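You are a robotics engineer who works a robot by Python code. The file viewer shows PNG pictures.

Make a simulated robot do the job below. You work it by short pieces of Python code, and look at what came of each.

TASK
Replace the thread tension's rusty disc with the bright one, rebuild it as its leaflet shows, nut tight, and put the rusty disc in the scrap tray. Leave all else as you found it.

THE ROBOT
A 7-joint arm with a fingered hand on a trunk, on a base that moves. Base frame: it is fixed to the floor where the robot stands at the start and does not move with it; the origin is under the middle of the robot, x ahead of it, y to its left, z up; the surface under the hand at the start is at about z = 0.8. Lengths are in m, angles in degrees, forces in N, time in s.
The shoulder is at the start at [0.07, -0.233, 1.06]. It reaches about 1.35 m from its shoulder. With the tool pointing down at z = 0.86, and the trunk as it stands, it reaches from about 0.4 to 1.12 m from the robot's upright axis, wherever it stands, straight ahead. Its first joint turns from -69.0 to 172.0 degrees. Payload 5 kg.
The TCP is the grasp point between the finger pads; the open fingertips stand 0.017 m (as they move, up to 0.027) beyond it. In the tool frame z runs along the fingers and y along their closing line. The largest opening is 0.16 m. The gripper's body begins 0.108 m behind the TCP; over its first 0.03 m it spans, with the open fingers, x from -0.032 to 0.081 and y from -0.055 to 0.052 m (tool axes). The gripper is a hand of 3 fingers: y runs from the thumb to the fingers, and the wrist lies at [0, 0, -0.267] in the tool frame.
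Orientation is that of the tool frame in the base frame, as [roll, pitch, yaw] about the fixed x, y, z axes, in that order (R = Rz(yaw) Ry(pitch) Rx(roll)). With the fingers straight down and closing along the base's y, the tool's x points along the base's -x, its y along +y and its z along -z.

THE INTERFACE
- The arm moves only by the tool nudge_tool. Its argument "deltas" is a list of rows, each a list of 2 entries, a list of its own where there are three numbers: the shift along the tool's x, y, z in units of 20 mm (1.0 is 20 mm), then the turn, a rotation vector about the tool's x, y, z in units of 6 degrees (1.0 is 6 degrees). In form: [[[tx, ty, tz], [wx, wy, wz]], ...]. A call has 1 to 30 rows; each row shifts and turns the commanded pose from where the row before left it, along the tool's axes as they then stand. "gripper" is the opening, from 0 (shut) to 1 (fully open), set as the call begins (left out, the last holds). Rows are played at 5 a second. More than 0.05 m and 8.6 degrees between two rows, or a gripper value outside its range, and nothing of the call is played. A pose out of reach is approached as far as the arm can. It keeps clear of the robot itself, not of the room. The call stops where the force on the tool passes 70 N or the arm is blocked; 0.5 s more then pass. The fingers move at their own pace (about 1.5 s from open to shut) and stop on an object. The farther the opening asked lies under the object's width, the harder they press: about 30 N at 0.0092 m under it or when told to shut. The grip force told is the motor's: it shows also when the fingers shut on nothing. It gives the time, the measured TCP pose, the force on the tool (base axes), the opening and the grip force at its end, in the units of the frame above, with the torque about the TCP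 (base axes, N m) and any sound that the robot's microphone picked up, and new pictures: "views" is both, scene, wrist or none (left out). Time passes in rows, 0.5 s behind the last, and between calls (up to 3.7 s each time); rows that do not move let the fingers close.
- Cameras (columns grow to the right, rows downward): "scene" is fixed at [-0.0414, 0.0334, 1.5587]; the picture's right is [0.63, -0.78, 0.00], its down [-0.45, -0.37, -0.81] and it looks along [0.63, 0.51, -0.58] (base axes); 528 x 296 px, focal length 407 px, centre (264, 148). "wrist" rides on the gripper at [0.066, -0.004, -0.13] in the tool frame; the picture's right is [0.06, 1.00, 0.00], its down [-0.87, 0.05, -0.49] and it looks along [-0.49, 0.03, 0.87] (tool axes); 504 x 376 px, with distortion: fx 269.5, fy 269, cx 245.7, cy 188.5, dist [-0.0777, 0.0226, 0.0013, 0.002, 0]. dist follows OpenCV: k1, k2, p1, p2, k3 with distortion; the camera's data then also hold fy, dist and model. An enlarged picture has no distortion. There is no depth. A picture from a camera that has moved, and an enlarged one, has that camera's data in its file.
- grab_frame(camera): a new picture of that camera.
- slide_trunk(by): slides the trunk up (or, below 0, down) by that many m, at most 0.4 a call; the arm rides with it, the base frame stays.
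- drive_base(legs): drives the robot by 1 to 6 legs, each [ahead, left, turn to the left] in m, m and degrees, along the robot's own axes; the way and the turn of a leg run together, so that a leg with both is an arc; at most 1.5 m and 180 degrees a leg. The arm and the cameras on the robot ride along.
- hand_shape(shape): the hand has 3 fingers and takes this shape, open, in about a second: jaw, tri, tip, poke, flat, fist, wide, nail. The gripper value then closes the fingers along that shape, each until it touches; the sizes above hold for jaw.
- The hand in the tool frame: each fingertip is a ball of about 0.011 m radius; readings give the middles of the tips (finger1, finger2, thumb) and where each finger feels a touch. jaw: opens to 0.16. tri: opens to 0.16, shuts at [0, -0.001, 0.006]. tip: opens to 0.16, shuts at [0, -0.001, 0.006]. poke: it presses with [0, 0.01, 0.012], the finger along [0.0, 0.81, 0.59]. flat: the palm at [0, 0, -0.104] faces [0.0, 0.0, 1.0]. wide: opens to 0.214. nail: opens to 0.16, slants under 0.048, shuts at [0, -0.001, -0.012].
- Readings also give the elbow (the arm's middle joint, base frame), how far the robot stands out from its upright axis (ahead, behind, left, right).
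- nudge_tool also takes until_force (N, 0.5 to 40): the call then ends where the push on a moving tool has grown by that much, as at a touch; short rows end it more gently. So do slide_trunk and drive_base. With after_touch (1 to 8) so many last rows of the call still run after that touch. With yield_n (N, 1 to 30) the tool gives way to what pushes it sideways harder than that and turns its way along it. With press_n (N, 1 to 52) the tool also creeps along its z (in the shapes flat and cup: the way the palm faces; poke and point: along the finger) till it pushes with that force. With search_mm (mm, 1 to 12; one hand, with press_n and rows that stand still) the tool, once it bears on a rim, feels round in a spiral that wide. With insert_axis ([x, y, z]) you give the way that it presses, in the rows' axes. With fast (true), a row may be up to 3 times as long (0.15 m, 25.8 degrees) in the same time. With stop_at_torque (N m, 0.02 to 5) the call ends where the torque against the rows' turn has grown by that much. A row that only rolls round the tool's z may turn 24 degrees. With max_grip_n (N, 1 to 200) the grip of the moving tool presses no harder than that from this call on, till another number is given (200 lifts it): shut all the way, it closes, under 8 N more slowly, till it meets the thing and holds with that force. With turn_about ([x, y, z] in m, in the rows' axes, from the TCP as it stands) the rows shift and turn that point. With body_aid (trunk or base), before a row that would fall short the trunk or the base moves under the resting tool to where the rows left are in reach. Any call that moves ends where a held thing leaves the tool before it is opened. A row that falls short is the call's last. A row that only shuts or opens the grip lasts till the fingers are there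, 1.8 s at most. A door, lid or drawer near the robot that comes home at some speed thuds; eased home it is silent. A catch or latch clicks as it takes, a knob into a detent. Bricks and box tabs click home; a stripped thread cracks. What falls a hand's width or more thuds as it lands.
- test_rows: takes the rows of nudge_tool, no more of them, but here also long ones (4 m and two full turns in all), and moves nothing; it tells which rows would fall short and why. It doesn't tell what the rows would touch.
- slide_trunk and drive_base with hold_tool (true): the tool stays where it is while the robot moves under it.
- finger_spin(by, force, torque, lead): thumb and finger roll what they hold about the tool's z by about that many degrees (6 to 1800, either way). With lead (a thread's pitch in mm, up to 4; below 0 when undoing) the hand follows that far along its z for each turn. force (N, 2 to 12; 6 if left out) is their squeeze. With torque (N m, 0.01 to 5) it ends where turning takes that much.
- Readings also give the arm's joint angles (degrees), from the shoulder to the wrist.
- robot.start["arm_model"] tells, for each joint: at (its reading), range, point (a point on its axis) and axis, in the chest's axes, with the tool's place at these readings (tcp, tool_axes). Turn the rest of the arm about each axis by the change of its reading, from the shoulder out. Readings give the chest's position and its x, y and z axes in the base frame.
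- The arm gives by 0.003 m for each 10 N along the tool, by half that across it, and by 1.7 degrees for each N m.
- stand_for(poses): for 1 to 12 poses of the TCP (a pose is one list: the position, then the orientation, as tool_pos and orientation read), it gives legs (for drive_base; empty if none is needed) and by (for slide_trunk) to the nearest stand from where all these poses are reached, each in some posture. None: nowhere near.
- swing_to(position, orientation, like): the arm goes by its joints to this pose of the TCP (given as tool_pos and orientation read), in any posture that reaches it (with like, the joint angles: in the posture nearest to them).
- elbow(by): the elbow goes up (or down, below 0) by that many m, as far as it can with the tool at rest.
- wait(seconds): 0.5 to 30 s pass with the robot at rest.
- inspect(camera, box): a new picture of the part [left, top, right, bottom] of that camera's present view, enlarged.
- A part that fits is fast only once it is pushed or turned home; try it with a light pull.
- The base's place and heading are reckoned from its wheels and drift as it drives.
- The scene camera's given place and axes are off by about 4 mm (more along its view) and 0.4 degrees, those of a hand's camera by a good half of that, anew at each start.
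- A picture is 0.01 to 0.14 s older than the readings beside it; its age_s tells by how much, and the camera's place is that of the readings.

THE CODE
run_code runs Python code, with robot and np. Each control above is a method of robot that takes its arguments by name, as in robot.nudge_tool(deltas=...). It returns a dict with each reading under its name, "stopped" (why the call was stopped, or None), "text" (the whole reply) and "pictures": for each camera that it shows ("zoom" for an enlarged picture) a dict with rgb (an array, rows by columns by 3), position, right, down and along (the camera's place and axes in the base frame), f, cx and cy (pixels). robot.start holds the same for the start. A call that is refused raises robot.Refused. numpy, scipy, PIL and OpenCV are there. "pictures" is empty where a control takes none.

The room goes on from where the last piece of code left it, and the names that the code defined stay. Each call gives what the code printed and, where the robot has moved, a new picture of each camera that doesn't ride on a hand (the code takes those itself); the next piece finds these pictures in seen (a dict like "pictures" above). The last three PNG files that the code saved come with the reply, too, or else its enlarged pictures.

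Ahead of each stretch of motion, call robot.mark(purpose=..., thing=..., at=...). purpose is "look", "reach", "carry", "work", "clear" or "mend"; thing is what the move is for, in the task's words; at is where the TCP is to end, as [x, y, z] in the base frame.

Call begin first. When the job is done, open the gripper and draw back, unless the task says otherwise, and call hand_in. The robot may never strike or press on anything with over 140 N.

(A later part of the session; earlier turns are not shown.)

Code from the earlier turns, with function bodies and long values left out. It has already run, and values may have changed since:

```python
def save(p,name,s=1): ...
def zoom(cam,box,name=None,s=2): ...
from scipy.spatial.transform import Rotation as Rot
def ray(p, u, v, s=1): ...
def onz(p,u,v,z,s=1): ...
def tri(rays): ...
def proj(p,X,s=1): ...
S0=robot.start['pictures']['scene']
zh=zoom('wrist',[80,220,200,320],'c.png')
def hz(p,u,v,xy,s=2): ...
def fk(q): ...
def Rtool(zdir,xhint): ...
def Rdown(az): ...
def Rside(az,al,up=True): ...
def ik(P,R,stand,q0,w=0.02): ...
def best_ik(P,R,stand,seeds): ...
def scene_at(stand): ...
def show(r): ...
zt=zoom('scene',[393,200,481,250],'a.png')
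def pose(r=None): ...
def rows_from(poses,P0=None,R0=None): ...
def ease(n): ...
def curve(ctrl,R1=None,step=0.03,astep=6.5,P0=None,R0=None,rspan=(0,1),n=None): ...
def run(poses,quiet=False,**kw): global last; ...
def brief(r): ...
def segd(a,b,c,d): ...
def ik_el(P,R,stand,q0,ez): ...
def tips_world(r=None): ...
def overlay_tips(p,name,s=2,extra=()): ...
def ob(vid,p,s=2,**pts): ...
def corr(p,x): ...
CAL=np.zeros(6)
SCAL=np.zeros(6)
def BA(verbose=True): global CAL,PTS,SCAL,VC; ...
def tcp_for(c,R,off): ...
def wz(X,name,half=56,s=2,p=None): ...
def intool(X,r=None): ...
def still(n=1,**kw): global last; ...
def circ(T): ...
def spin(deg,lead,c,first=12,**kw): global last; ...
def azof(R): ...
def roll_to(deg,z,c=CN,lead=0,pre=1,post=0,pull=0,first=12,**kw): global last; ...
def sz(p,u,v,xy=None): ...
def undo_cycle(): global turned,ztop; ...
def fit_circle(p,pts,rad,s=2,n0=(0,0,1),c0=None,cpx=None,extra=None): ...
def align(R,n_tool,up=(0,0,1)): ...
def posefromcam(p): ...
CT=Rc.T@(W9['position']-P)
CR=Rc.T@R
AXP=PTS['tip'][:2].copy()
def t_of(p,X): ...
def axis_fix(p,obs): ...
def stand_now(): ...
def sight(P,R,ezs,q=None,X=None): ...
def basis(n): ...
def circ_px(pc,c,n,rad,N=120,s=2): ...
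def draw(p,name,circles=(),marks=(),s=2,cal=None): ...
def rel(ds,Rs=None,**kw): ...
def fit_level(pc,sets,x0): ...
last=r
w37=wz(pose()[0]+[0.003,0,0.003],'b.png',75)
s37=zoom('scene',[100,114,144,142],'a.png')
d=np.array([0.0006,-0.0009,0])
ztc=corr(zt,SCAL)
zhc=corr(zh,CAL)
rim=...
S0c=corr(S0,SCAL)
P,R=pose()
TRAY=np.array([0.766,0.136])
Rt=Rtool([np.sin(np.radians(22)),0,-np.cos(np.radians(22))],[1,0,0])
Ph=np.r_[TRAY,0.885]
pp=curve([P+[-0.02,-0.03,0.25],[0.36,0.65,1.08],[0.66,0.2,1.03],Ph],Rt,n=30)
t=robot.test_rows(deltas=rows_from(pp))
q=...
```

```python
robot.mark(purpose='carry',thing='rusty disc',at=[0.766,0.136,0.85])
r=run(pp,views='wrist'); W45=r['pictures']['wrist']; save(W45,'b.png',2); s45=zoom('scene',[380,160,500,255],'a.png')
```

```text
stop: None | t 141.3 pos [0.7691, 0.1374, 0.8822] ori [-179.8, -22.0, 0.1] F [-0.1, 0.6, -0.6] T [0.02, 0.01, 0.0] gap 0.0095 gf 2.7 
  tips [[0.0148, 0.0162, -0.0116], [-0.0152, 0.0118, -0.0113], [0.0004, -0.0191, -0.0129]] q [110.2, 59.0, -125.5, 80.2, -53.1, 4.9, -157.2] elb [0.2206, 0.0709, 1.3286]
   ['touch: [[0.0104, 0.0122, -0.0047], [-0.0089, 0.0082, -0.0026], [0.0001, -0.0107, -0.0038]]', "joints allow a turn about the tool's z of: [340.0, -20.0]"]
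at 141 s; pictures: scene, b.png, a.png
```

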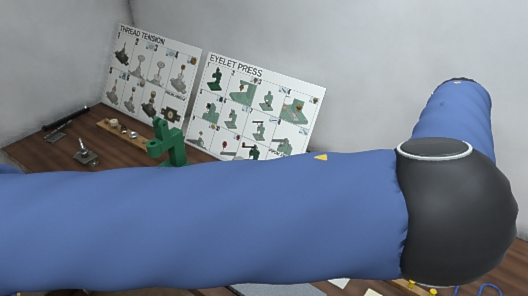

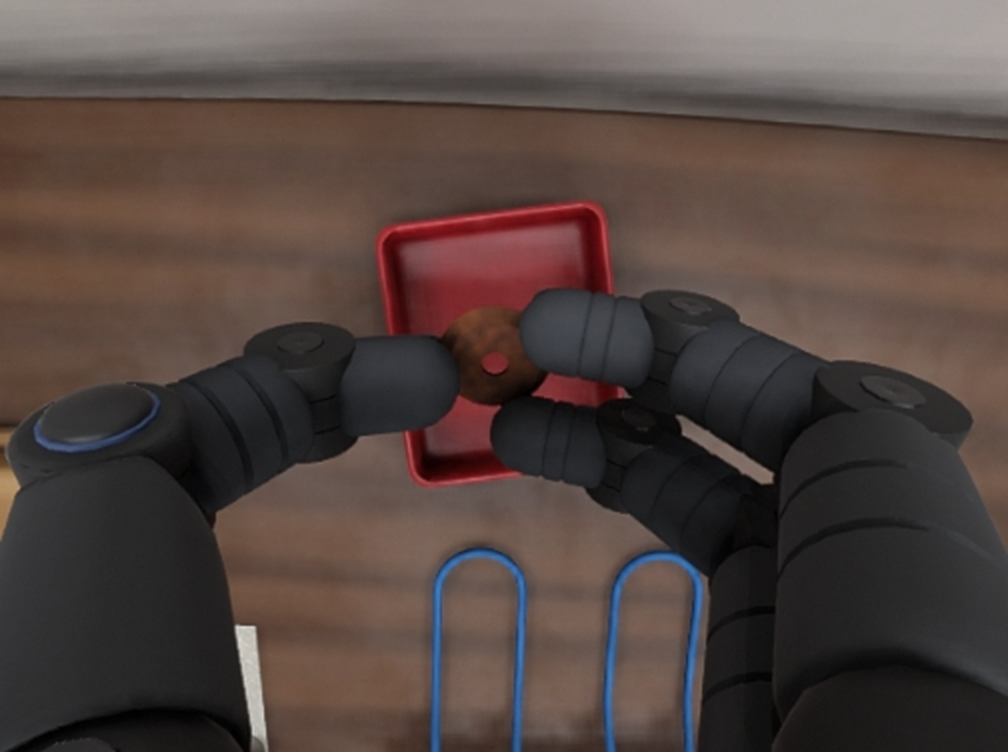

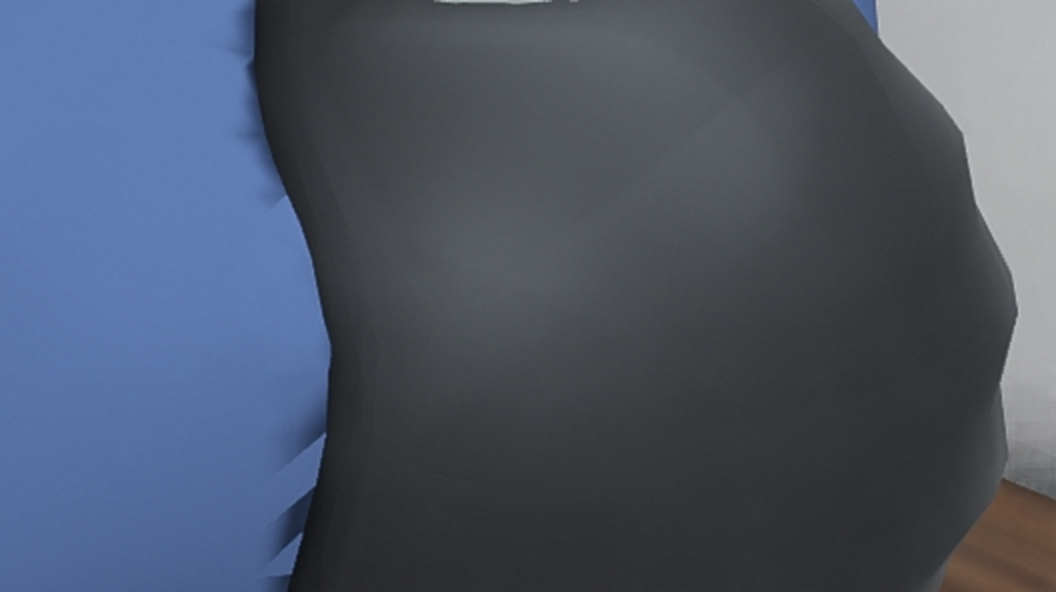

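```python
W45c=corr(W45,CAL)
for a,b in [((381,236),(682,553)),((603,204),(378,577)),((418,485),(578,280))]: print(tri([ray(W45c,*a,2),ray(zhc,*b,2)]))
def cam_at(P,R):
    Rc=R@CR.T; return dict(position=np.array(P)+Rc@CT,right=Rc[:,0],down=Rc[:,1],along=Rc[:,2],f=269.5,cx=245.7,cy=188.5)
P,R=pose(); best=[]
for pit in (-5,-15,-25):
  for rol in (25,35):
    for az in (0,-20):
        R1=Rot.from_euler('x',-rol,degrees=True).as_matrix()@Rot.from_euler('y',-pit,degrees=True).as_matrix()@Rdown(az)
        c=cam_at([0.68,0.11,1.0],R1)
        print(pit,rol,az,[proj(c,[x,y,.804]).round().tolist() for x,y in [(.3,-.05),(.85,-.05),(.3,-.65),(.85,-.65)]])
```

```text
(array([0.8075, 0.1832, 0.8273]), [0.0072205825954412195, 0.007220582595441309])
(array([0.8227, 0.1042, 0.8301]), [0.006429091826317585, 0.006429091826317601])
(array([0.7151, 0.1657, 0.8276]), [0.007790958847506355, 0.007790958847506384])
-5 25 0 [[265.0, 270.0], [324.0, -110.0], [445.0, 208.0], [593.0, -34.0]]
-5 25 -20 [[325.0, 258.0], [252.0, -131.0], [513.0, 134.0], [614.0, -215.0]]
-5 35 0 [[244.0, 266.0], [278.0, -111.0], [398.0, 187.0], [499.0, -32.0]]
-5 35 -20 [[303.0, 259.0], [208.0, -110.0], [448.0, 130.0], [488.0, -153.0]]
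-15 25 0 [[266.0, 232.0], [347.0, -201.0], [448.0, 171.0], [664.0, -109.0]]
-15 25 -20 [[315.0, 220.0], [240.0, -228.0], [503.0, 92.0], [687.0, -356.0]]
-15 35 0 [[246.0, 229.0], [289.0, -204.0], [403.0, 149.0], [550.0, -109.0]]
-15 35 -20 [[294.0, 222.0], [186.0, -199.0], [440.0, 87.0], [523.0, -269.0]]
-25 25 0 [[267.0, 197.0], [384.0, -343.0], [456.0, 132.0], [780.0, -218.0]]
-25 25 -20 [[305.0, 184.0], [222.0, -381.0], [499.0, 47.0], [829.0, -602.0]]
-25 35 0 [[248.0, 193.0], [307.0, -347.0], [412.0, 108.0], [635.0, -221.0]]
-25 35 -20 [[285.0, 187.0], [151.0, -335.0], [436.0, 41.0], [592.0, -460.0]]
at 141 s; pictures: none, as the robot has not moved
```

```python
TC=(onz(W45c,603,204,.831,2)+onz(W45c,418,485,.831,2))/2; print(TC,[onz(W45c,*a,.831,2) for a in [(381,236),(603,204),(418,485)]])
R1=Rot.from_euler('x',-35,degrees=True).as_matrix()@Rot.from_euler('y',2,degrees=True).as_matrix()@Rdown(0)
pp=curve([[0.755,0.135,0.95],[0.70,0.12,0.98]],R1,n=8)
t=robot.test_rows(deltas=rows_from(pp)); print(t['text'])
if 'every row' in t['text']:
    robot.mark(purpose='look',thing='scrap tray',at=[0.70,0.12,0.98])
    r=run(pp,views='wrist'); W46=r['pictures']['wrist']; save(W46,'b.png',2)
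```

```text
[0.767  0.1282 0.831 ] [array([0.8039, 0.1759, 0.831 ]), array([0.8206, 0.0982, 0.831 ]), array([0.7134, 0.1581, 0.831 ])]
every row is in reach
fingertips at the last pose, as now bent (base frame): [[0.715, 0.114, 1.0], [0.685, 0.117, 0.997], [0.7, 0.143, 0.981]]
stop: None | t 143.4 pos [0.7004, 0.1203, 0.9815] ori [145.1, 1.2, -1.0] F [0.1, -0.3, 0.9] T [0.01, 0.01, -0.01] gap 0.0095 gf 2.6 
  tips [[0.0148, 0.0162, -0.0116], [-0.0152, 0.0108, -0.0107], [0.0004, -0.0191, -0.0129]] q [119.4, 38.5, -141.1, 78.8, -84.2, -0.6, -147.8] elb [0.3255, 0.2049, 1.4365]
   ['touch: [[0.0093, 0.0117, -0.0031], [-0.0096, 0.0079, -0.0026], [-0.001, -0.0105, -0.0049]]', "joints allow a turn about the tool's z of: [320.0, -20.0]"]
at 143 s; pictures: scene, b.png
```

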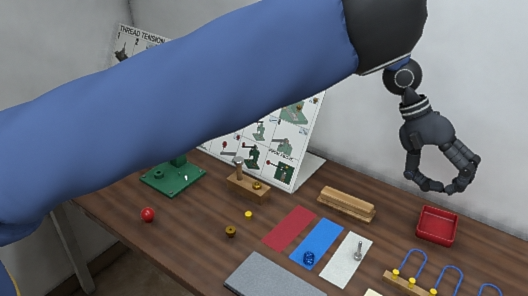

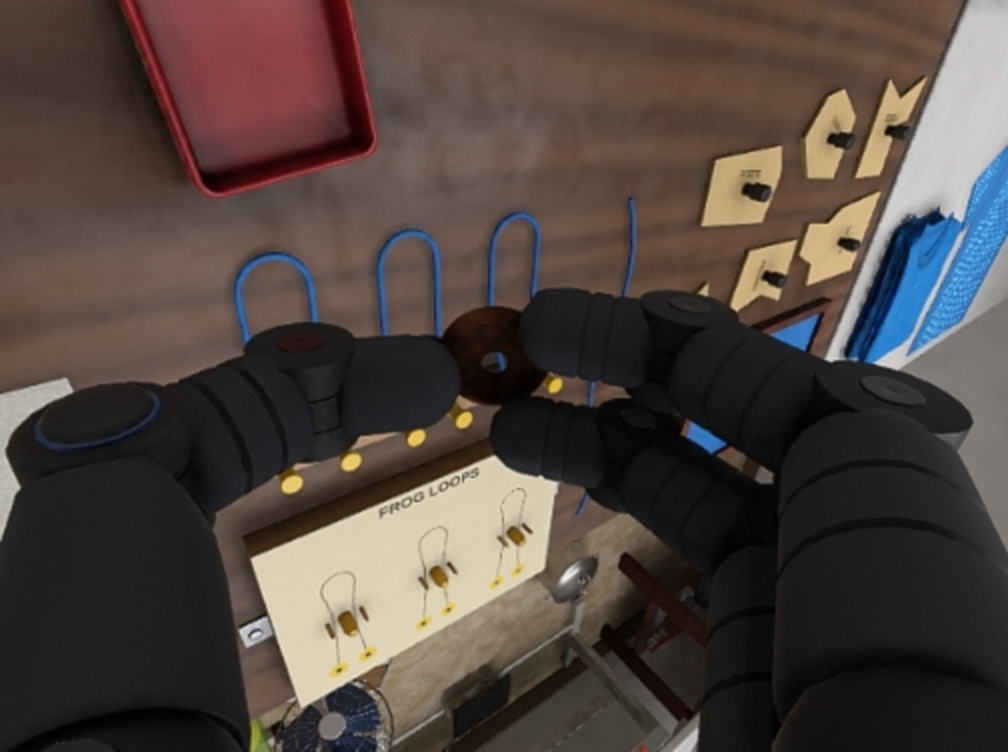

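```python
Rt=Rtool([np.sin(np.radians(12)),0,-np.cos(np.radians(12))],[1,0,0]); Pt=np.array([0.766,0.129,0.846])
robot.mark(purpose='carry',thing='rusty disc',at=list(map(float,Pt)))
r=run(curve([Pt+[-0.01,0,0.09],Pt],Rt,n=11),views='wrist')
save(r['pictures']['wrist'],'a.png',1.5)
robot.mark(purpose='clear',thing='rusty disc',at=list(map(float,Pt+[-0.01,0,0.04])))
r=rel([[0,0,0],[0,0,0],[0,0,0],[-0.002,0,0.01],[-0.008,0,0.035]],gripper=0.27,views='wrist'); save(r['pictures']['wrist'],'b.png',2)
```

```text
stop: None | t 146.1 pos [0.7649, 0.1265, 0.8448] ori [179.6, -11.4, -0.2] F [-0.1, -0.2, -0.4] T [-0.07, 0.08, -0.01] gap 0.009 gf 3.2 
  tips [[0.0148, 0.0162, -0.0116], [-0.0152, 0.0108, -0.0107], [0.0004, -0.0191, -0.0129]] q [106.8, 52.3, -127.0, 70.1, -59.9, 13.0, -159.5] elb [0.2767, 0.112, 1.3192]
   ['touch: [[0.0094, 0.0128, -0.0026], [-0.0089, 0.0082, -0.0033], [-0.0004, -0.0115, -0.004]]', "joints allow a turn about the tool's z of: [340.0, -20.0]"]
stop: None | t 148.4 pos [0.7565, 0.1266, 0.8791] ori [180.0, -11.8, -0.3] F [-0.4, -1.0, -0.2] T [0.01, 0.02, 0.01] gap 0.0428 gf 0.1 
  tips [[0.0146, 0.0322, -0.0117], [-0.0146, 0.0323, -0.0119], [0.0007, -0.034, -0.0135]] q [109.6, 53.6, -126.5, 72.0, -62.3, 12.9, -159.6] elb [0.263, 0.1031, 1.3357]
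   ["joints allow a turn about the tool's z of: [340.0, -20.0]"]
at 148 s; pictures: scene, a.png, b.png
```

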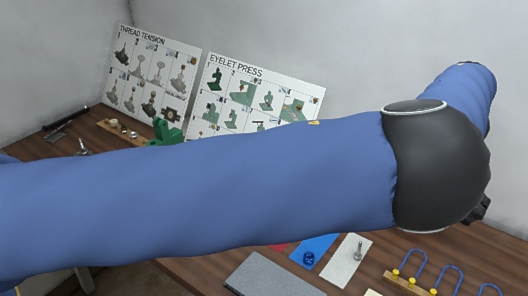

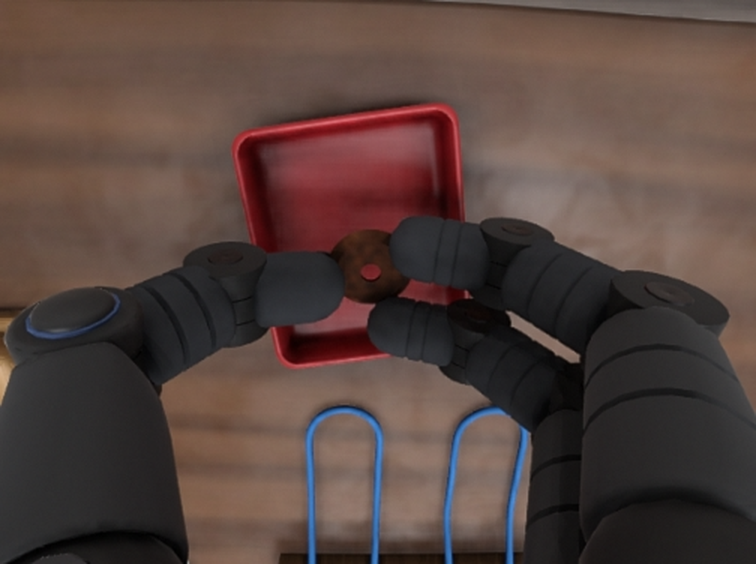

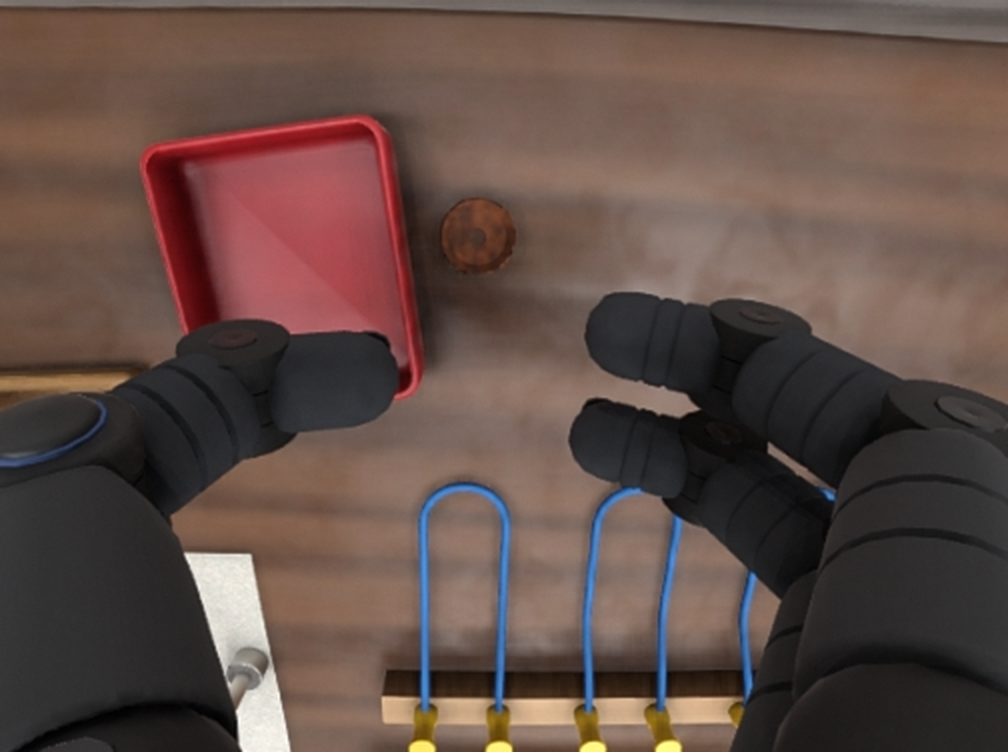

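```python
print(r['text'])
W47=r['pictures']['wrist']; W47c=corr(W47,CAL)
for zz in (.831,.84): print(zz,[onz(W47c,*a,zz,2) for a in [(145,152),(375,118),(420,392)]])
w47=zoom('wrist',[197,87,281,150],'a.png'); w47b=zoom('wrist',[60,45,230,210],'b.png')
print(onz(W47c,478,235,.807,2))
```

```text
clock: 148.4
tool_pos: [0.7565, 0.1266, 0.8791]
orientation: [180.0, -11.8, -0.3]
ft_force: [-0.4, -1.0, -0.2]
wrist_torque: [0.01, 0.02, 0.01]
finger_gap: 0.0428
gripper_force: 0.1
shape: nail
fingertips: [[0.0146, 0.0322, -0.0117], [-0.0146, 0.0323, -0.0119], [0.0007, -0.034, -0.0135]]
joint angles: [109.6, 53.6, -126.5, 72.0, -62.3, 12.9, -159.6]
elbow: [0.263, 0.1031, 1.3357]
joints allow a turn about the tool's z of: [340.0, -20.0]
trunk travel left (down, up): [-0.629, 0.311]
robot x, y, heading: [-0.1539, 0.7711, -0.3]
stands out: [0.967, 0.28, 0.28, 0.768]
chest position: [-0.1465, 0.764, 1.2382]
chest axes: [[1.0, -0.0017, -0.0042], [0.0017, 1.0, 0.0055], [0.0042, -0.0055, 1.0]]
0.831 [array([0.8079, 0.2433, 0.831 ]), array([0.8212, 0.1667, 0.831 ]), array([0.729 , 0.1499, 0.831 ])]
0.84 [array([0.8074, 0.2378, 0.84  ]), array([0.8201, 0.1649, 0.84  ]), array([0.7323, 0.1489, 0.84  ])]
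[0.785  0.1319 0.807 ]
at 148 s; pictures: a.png, b.png
```

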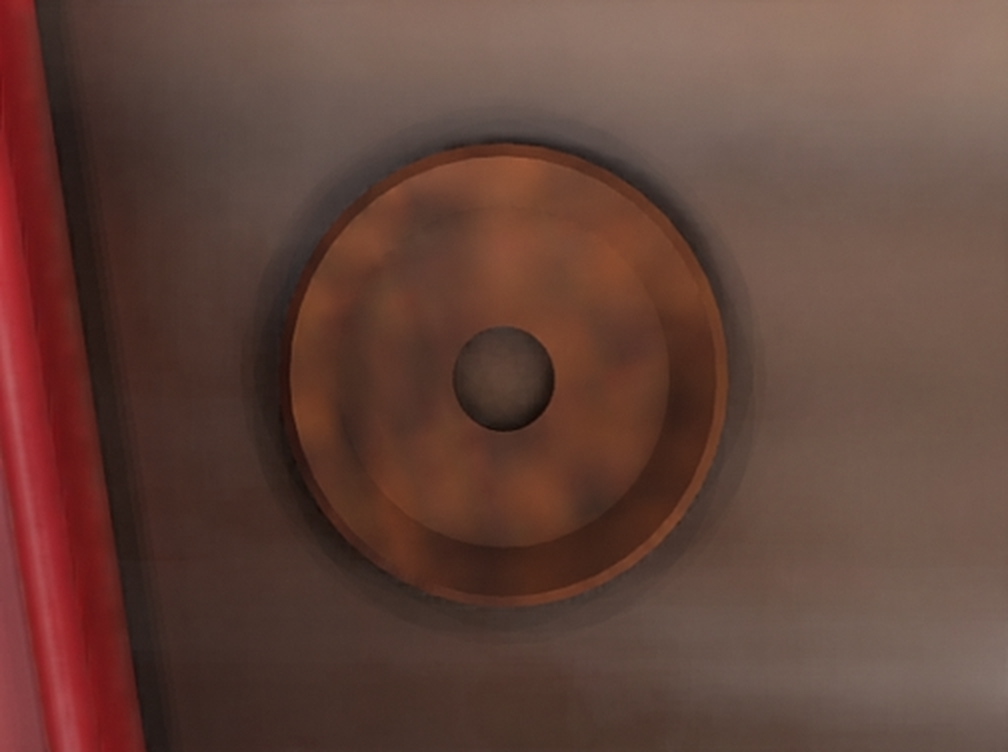

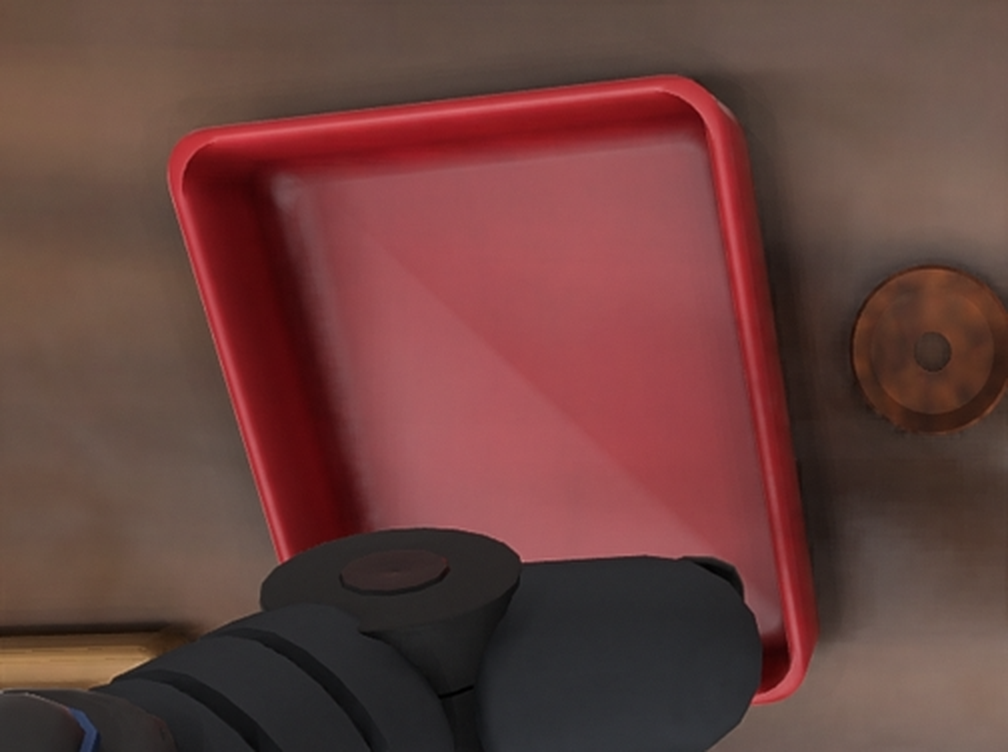

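```python
W46c=corr(W46,CAL)
print('rim',tri([ray(W45c,418,485,2),ray(W46c,206,194,2)]))
c,n,e=fit_circle(corr(w47,CAL),[(505,143),(350,210),(280,378),(345,540),(505,606),(665,538),(728,378),(662,208)],0.01467,c0=np.array([.785,.132,.807])); print('disc',c,n,e); RUST=c
print('back edge',[onz(W47c,u,v,c[2]-0.003,2) for u,v in [(20,6),(500,16),(990,40)]],[onz(W45c,u,v,c[2]-0.003,2) for u,v in [(20,97),(500,105),(990,137)]])
Pp,Rp_=posefromcam(w37); s37c=corr(s37,SCAL)
def on_tx(pc,u,v,xt,Pp,Rp_):
    o,d=ray(pc,u,v,2); o=Rp_.T@(o-Pp); d=Rp_.T@d; return o+d*(xt-o[0])/d[0]
print('thumb joint',on_tx(s37c,287,343,-0.013,Pp,Rp_),'knuckle',on_tx(s37c,96,200,-0.018,Pp,Rp_),'finger joint',on_tx(s37c,855,200,-0.028,Pp,Rp_),'mm/px',np.linalg.norm(Pp-s37['position'])/s37['f']/2*1000)
Pp,Rp_=posefromcam(W47)
print('thumb joint',on_tx(W47c,233,338,0.013,Pp,Rp_),'knuckle',on_tx(W47c,25,430,0.018,Pp,Rp_),'finger joint',on_tx(W47c,760,315,0.028,Pp,Rp_),'finger knuckle',on_tx(W47c,968,410,0.028,Pp,Rp_))
```

```text
rim (array([0.7114, 0.1596, 0.8221]), [0.0012791776157191495, 0.0012791776157191341])
disc [0.7841 0.1316 0.8068] [-0.0602 -0.1337  0.9892] 0.5414010336237551
back edge [array([0.8573, 0.3003, 0.8038]), array([0.8612, 0.1286, 0.8038]), array([ 0.8691, -0.0517,  0.8038])] [array([0.8547, 0.3316, 0.8038]), array([0.8614, 0.1367, 0.8038]), array([ 0.8688, -0.07  ,  0.8038])]
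thumb joint [-0.013  -0.0443 -0.0232] knuckle [-0.018  -0.0675 -0.0601] finger joint [-0.028   0.0409 -0.0225] mm/px 0.16438412147574297
thumb joint [ 0.013  -0.0571 -0.023 ] knuckle [ 0.018  -0.0696 -0.0663] finger joint [ 0.028   0.0535 -0.0279] finger knuckle [ 0.028   0.0723 -0.0614]
at 148 s; pictures: none, as the robot has not moved
```

```python
Rm=Rdown(0)@Rot.from_euler('x',6,degrees=True).as_matrix()
f1=np.array([0.015,0.040,0.006]); th=np.array([0,-0.041,0.005])
Pm=np.array([0.784,0.1345,0.804+0.014])-Rm@f1; print(Pm,Pm+Rm@th,Pm+Rm@np.array([0.081,0,-0.13]))
robot.mark(purpose='mend',thing='rusty disc and scrap tray',at=list(map(float,Pm)))
P,R=pose()
r=run(curve([P+[0,0.02,0.006],Pm+[0,0,0.05],Pm+[0,0,0.024]],Rm,n=6),gripper=0.365,views='wrist')
W48=r['pictures']['wrist']; save(W48,'b.png',2); s48=zoom('scene',[390,180,490,255],'a.png')
```

```text
[0.769  0.1737 0.8281] [0.769  0.215  0.8275] [0.85   0.1601 0.9574]
stop: None | t 150.0 pos [0.7687, 0.1748, 0.8539] ori [-174.4, 0.2, 0.0] F [-0.6, -0.9, 0.2] T [-0.01, 0.03, -0.02] gap 0.0585 gf 0.1 
  tips [[0.0154, 0.0402, -0.0037], [-0.0154, 0.0401, -0.0037], [-0.001, -0.0405, -0.0048]] q [104.2, 43.2, -127.6, 57.4, -69.9, 28.5, -164.6] elb [0.3386, 0.1744, 1.3229]
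   ["joints allow a turn about the tool's z of: [340.0, -10.0]"]
at 150 s; pictures: scene, b.png, a.png
```

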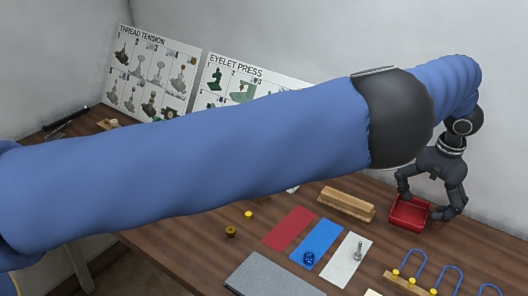

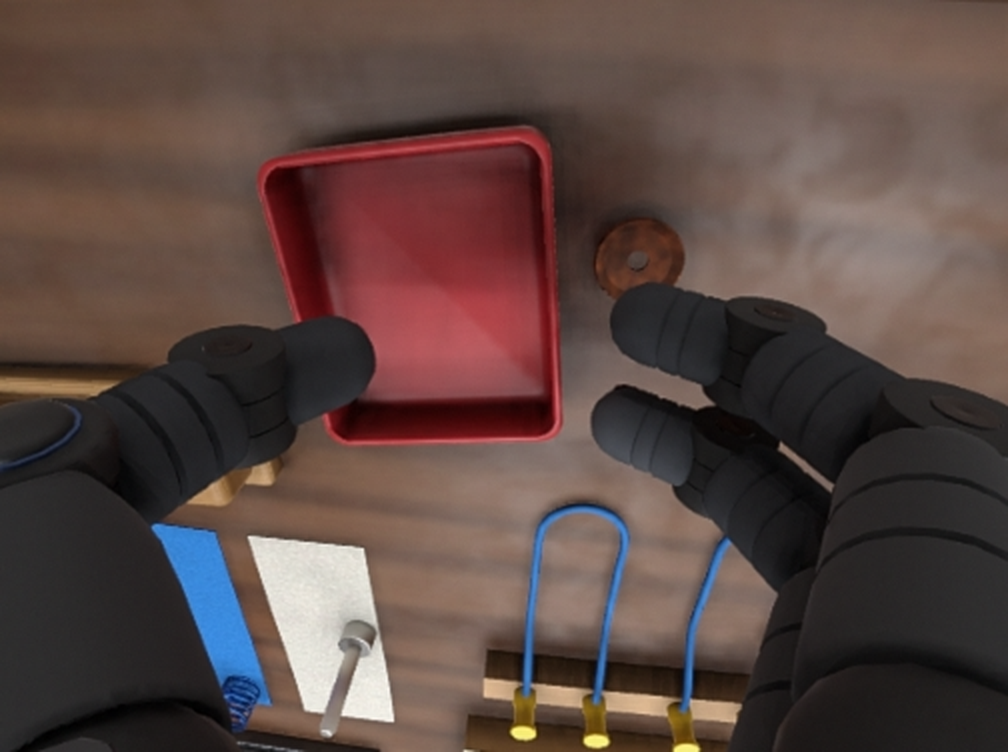

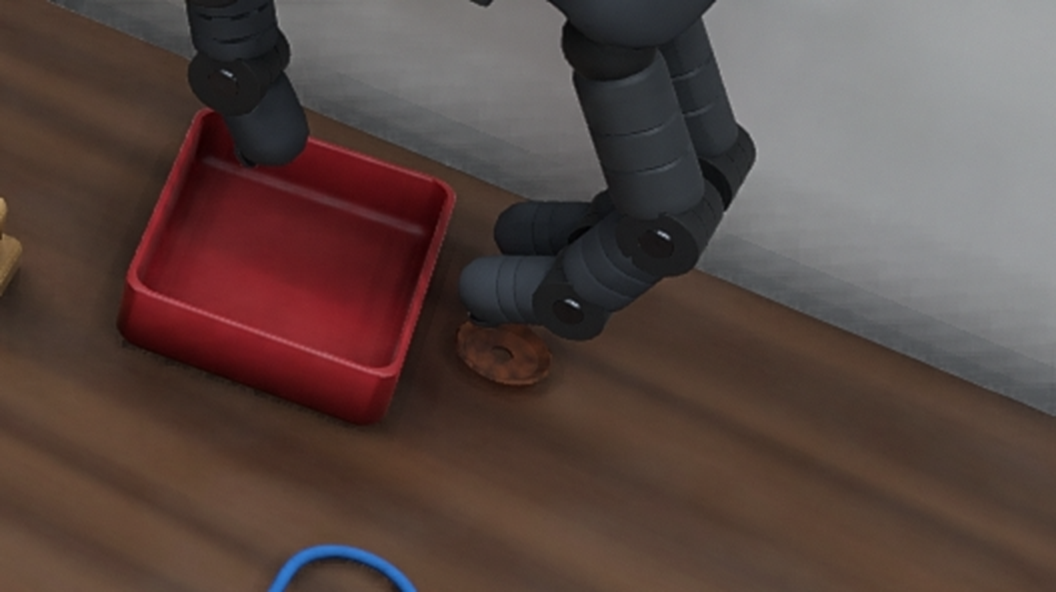

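```python
W48c=corr(W48,CAL); print(onz(W48c,638,260,0.805,2),[t for t in tips_world()])
print('rim',tri([ray(W48c,543,128,2),ray(W47c,375,118,2)]),tri([ray(W48c,260,167,2),ray(W47c,145,152,2)]))
P,R=pose(); tw=tips_world(); d=np.array([0.784,0.1245,0])-tw[0]; d[2]=0; print(d)
r=rel([d*0.6+[0,0,-0.006],d+[0,0,-0.016],d+[0,0,-0.025]])
r=rel([[0,0,-0.002*i] for i in range(1,9)],until_force=2.5,views='wrist')
save(r['pictures']['wrist'],'b.png',2); s49=zoom('scene',[390,180,490,255],'a.png'); print(tips_world())
```

```text
[0.784  0.1325 0.805 ] [array([0.7841, 0.1344, 0.8536]), array([0.7533, 0.1345, 0.8537]), array([0.7677, 0.2146, 0.8626])]
rim (array([0.8225, 0.1679, 0.8237]), [0.0003631722440569766, 0.00036317224405690076]) (array([0.808 , 0.2456, 0.8281]), [0.0005269094805835507, 0.0005269094805835212])
[-0.0001 -0.0099  0.    ]
stop: None | t 151.1 pos [0.7703, 0.1654, 0.827] ori [-174.4, 0.2, 0.0] F [-0.9, 0.7, -0.6] T [-0.01, -0.01, -0.01] gap 0.0585 gf 0.1 
  tips [[0.0154, 0.0402, -0.0037], [-0.0154, 0.0401, -0.0037], [-0.001, -0.0405, -0.0048]] q [102.0, 42.9, -127.8, 55.4, -68.3, 28.9, -165.5] elb [0.3454, 0.1755, 1.3034]
   ["joints allow a turn about the tool's z of: [350.0, -10.0]"]
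stop: stopped in row 8: the force on the tool changed by as much as was asked; the commanded pose now lies on the row's line, as far along as the tool got | t 153.4 pos [0.7688, 0.1662, 0.813] ori [-174.4, 0.1, 0.0] F [0.1, 0.3, -0.1] T [0.01, -0.01, -0.01] gap 0.0585 gf 0.0 
  tips [[0.0144, 0.0388, -0.004], [-0.0154, 0.0401, -0.0037], [-0.001, -0.0405, -0.0048]] q [101.1, 43.0, -127.6, 55.5, -67.4, 28.4, -165.1] elb [0.3438, 0.1777, 1.2959]
   ["joints allow a turn about the tool's z of: [350.0, -10.0]", "stopped in row 8: the force on the tool changed by as much as was asked; the commanded pose now lies on the row's line, as far along as the tool got"]
[array([0.7832, 0.1272, 0.8132]), array([0.7534, 0.1259, 0.8128]), array([0.7678, 0.206 , 0.8217])]
at 153 s; pictures: scene, b.png, a.png
```

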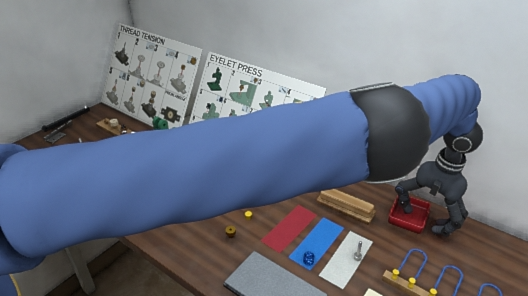

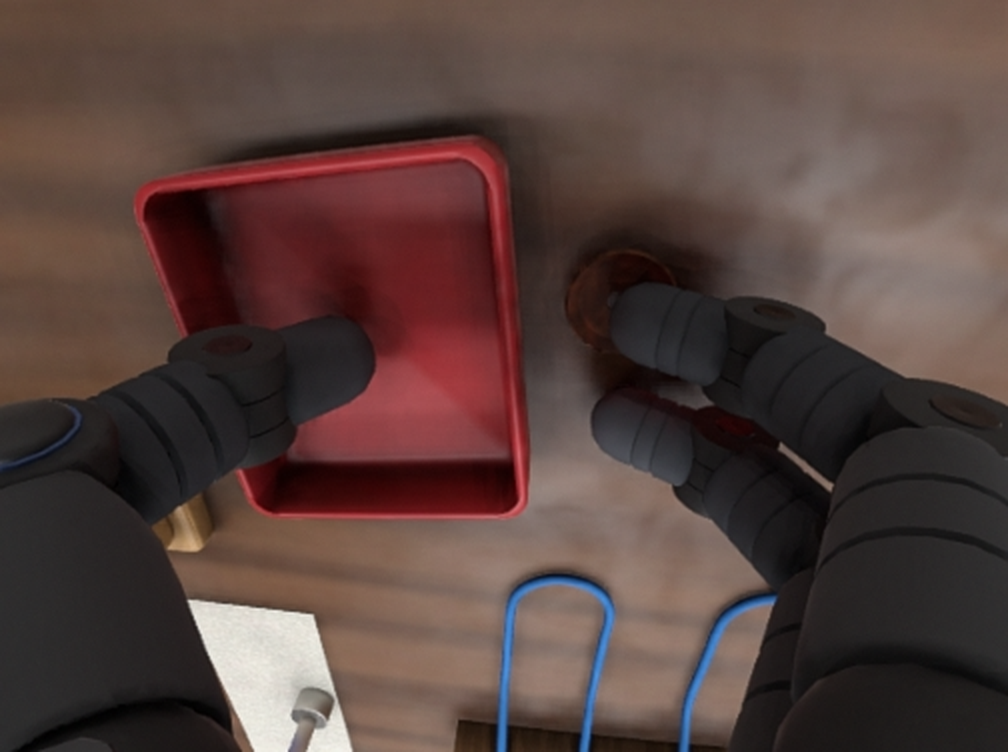

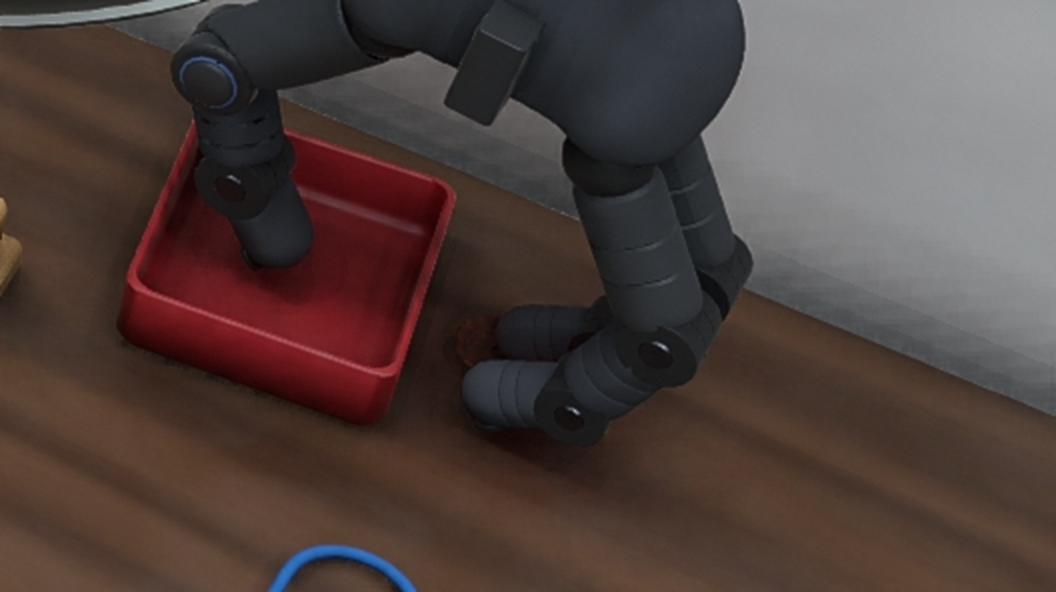

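```python
r=rel([[0,0,-0.0005]]+[np.array([0,-0.030,0])*s+[0,0,-0.0005] for s in ease(5)],press_n=2,views='wrist')
save(r['pictures']['wrist'],'b.png',2); s50=zoom('scene',[390,180,490,255],'a.png')
```

```text
stop: None | t 155.2 pos [0.7697, 0.1363, 0.812] ori [-174.3, 0.2, 0.1] F [-0.1, 0.5, 6.6] T [-0.25, -0.07, -0.04] gap 0.0575 gf 0.0 
  tips [[0.0144, 0.0388, -0.004], [-0.0154, 0.0401, -0.0037], [-0.001, -0.0405, -0.0048]] q [100.4, 42.4, -129.2, 51.1, -67.5, 30.9, -168.7] elb [0.3484, 0.1797, 1.2935]
   ['touch: [[0.0161, 0.0371, 0.0072], -, -]', "joints allow a turn about the tool's z of: [350.0, -10.0]"]
at 156 s; pictures: scene, b.png, a.png
```

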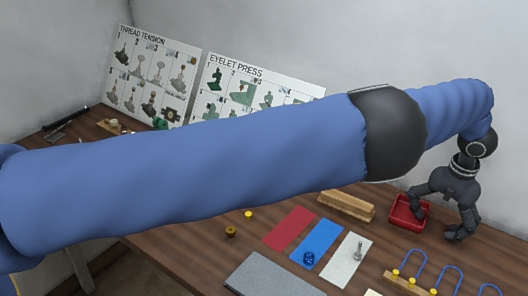

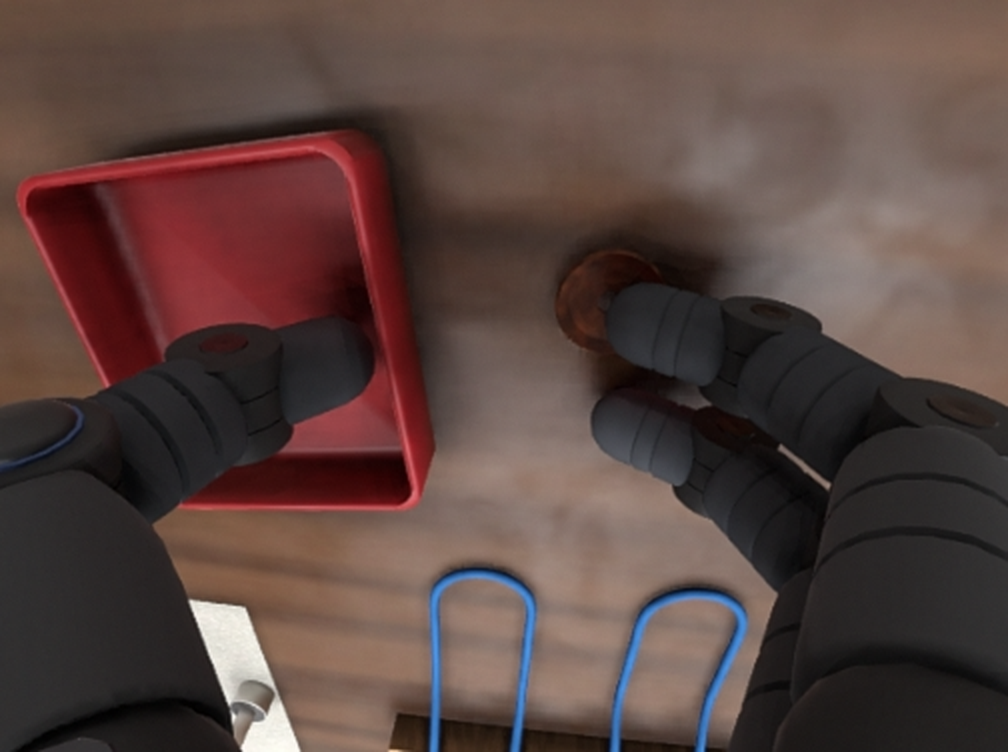

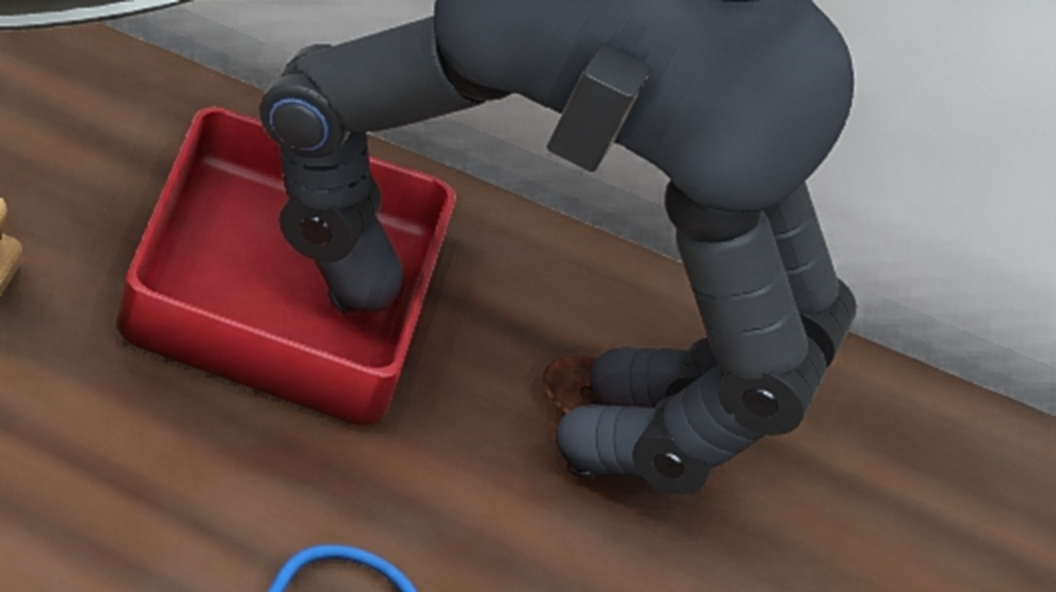

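```python
P,R=pose(); T0=tips_world()[2]; tt=R.T@(T0-P); pp=[]
for s in ease(9):
    Rk=Rot.from_euler('z',-20*s,degrees=True).as_matrix()@R
    pp.append((T0+np.array([0.0,-0.071*s,0.0006])-Rk@tt,Rk))
t=robot.test_rows(deltas=rows_from(pp)); print(t['text'])
if 'every row' in t['text']:
    r=run(pp,press_n=2,views='wrist'); W51=r['pictures']['wrist']; save(W51,'b.png',2); s51=zoom('scene',[400,185,500,260],'a.png')
```

```text
every row is in reach
fingertips at the last pose, as now bent (base frame): [[0.755, 0.024, 0.811], [0.727, 0.034, 0.811], [0.768, 0.105, 0.821]]
stop: None | t 157.7 pos [0.7559, 0.0676, 0.8131] ori [-174.3, 0.2, -19.9] F [0.1, 0.7, 2.8] T [-0.11, 0.03, 0.03] gap 0.0584 gf 0.2 
  tips [[0.0149, 0.0402, -0.0026], [-0.0154, 0.0401, -0.0037], [-0.001, -0.0405, -0.0048]] q [98.7, 45.6, -126.2, 46.5, -69.0, 29.6, -156.0] elb [0.3315, 0.1568, 1.2772]
   ['touch: [[0.0146, 0.042, 0.0064], -, -]', "joints allow a turn about the tool's z of: [340.0, -20.0]"]
at 158 s; pictures: scene, b.png, a.png
```

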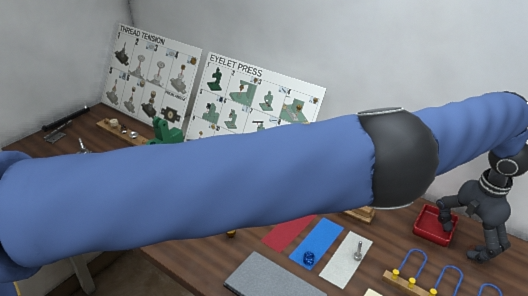

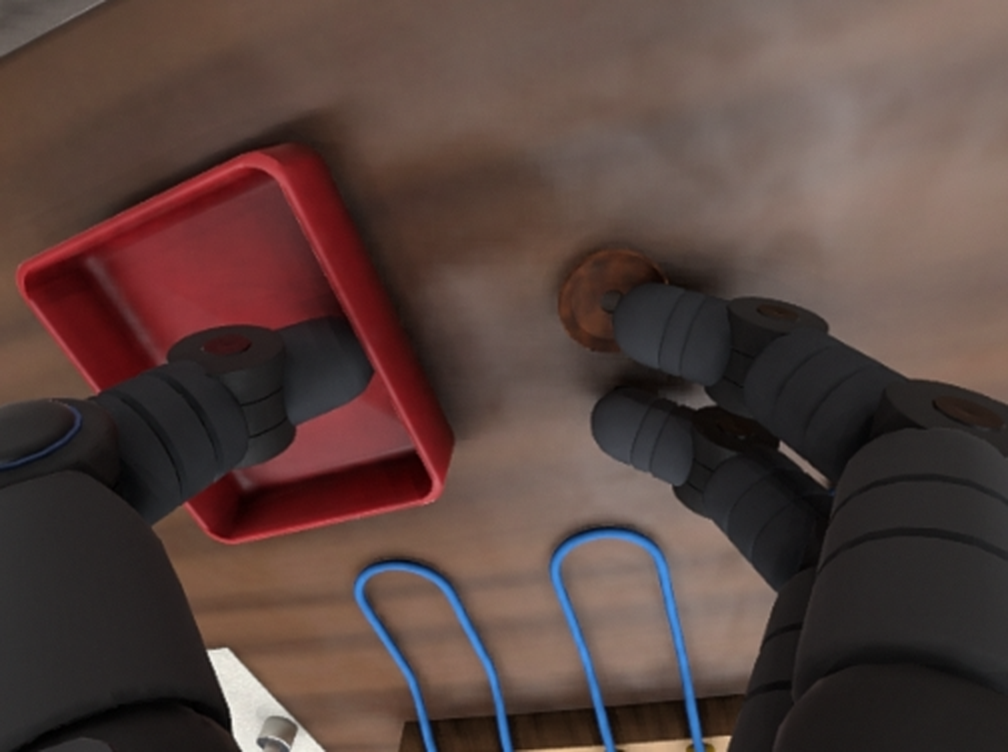

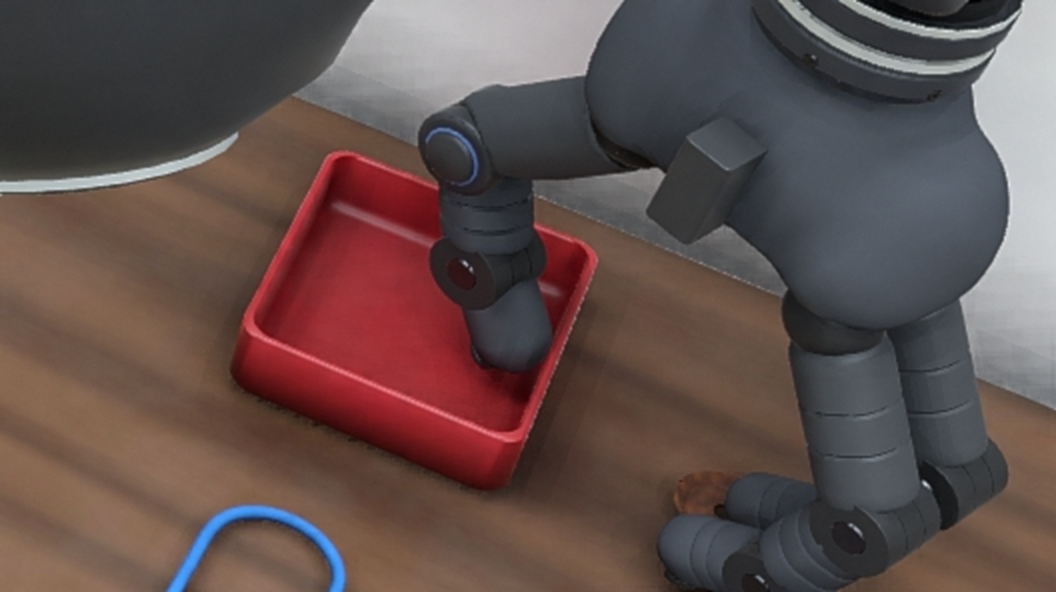

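```python
W51c=corr(W51,CAL); TZ2=0.800
RUST=onz(W51c,612,301,TZ2+0.001,2); print('disc',RUST)
old=[onz(corr(zt,SCAL),*a,.826,2) for a in [(372,65),(777,180),(715,490),(292,348)]]; new=[onz(corr(s51,SCAL),*a,.826,2) for a in [(335,155),(595,253),(520,440),(248,332)]]
print('tray shift',np.mean(new,0)-np.mean(old,0),[np.degrees(np.arctan2(*(q[0]-q[3])[1::-1])) for q in (old,new)])
TC=(onz(W51c,268,150,.826,2)+onz(W51c,222,541,.826,2))/2; print('tray',TC)
P,R=pose(); RD=Rdown(-28)
Pg=tcp_for([RUST[0],RUST[1],TZ2+0.014],RD,[0,0.002,0])
robot.mark(purpose='mend',thing='rusty disc',at=list(map(float,Pg-[0,0,0.014])))
r=run([(P+[0,0.002,0.006],R),(P+[0,0.002,0.018],R),(P+[0,0,0.030],R),(P+[0,-0.008,0.036],R)],quiet=True)
r=run(curve([Pg+[0,0,0.035],Pg],RD,n=6),gripper=0.175,views='wrist')
W52=r['pictures']['wrist']; save(W52,'b.png',2); w52=wz(RUST,'a.png',60,p=W52)
```

```text
disc [0.7591 0.0325 0.801 ]
tray shift [0.     0.0026 0.    ] [np.float64(11.22978168181545), np.float64(4.877951779210356)]
tray [0.7686 0.133  0.826 ]
stop: None | t 161.4 pos [0.7603, 0.0342, 0.8163] ori [-179.8, 0.1, -27.9] F [-0.2, -0.9, -0.1] T [0.02, -0.01, 0.0] gap 0.0299 gf 0.1 
  tips [[0.016, 0.0253, -0.0119], [-0.0153, 0.0255, -0.0125], [0.0002, -0.0259, -0.0124]] q [97.7, 42.6, -128.1, 40.3, -71.5, 28.2, -151.7] elb [0.3488, 0.1763, 1.2757]
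   ["joints allow a turn about the tool's z of: [330.0, -30.0]"]
at 161 s; pictures: scene, b.png, a.png
```

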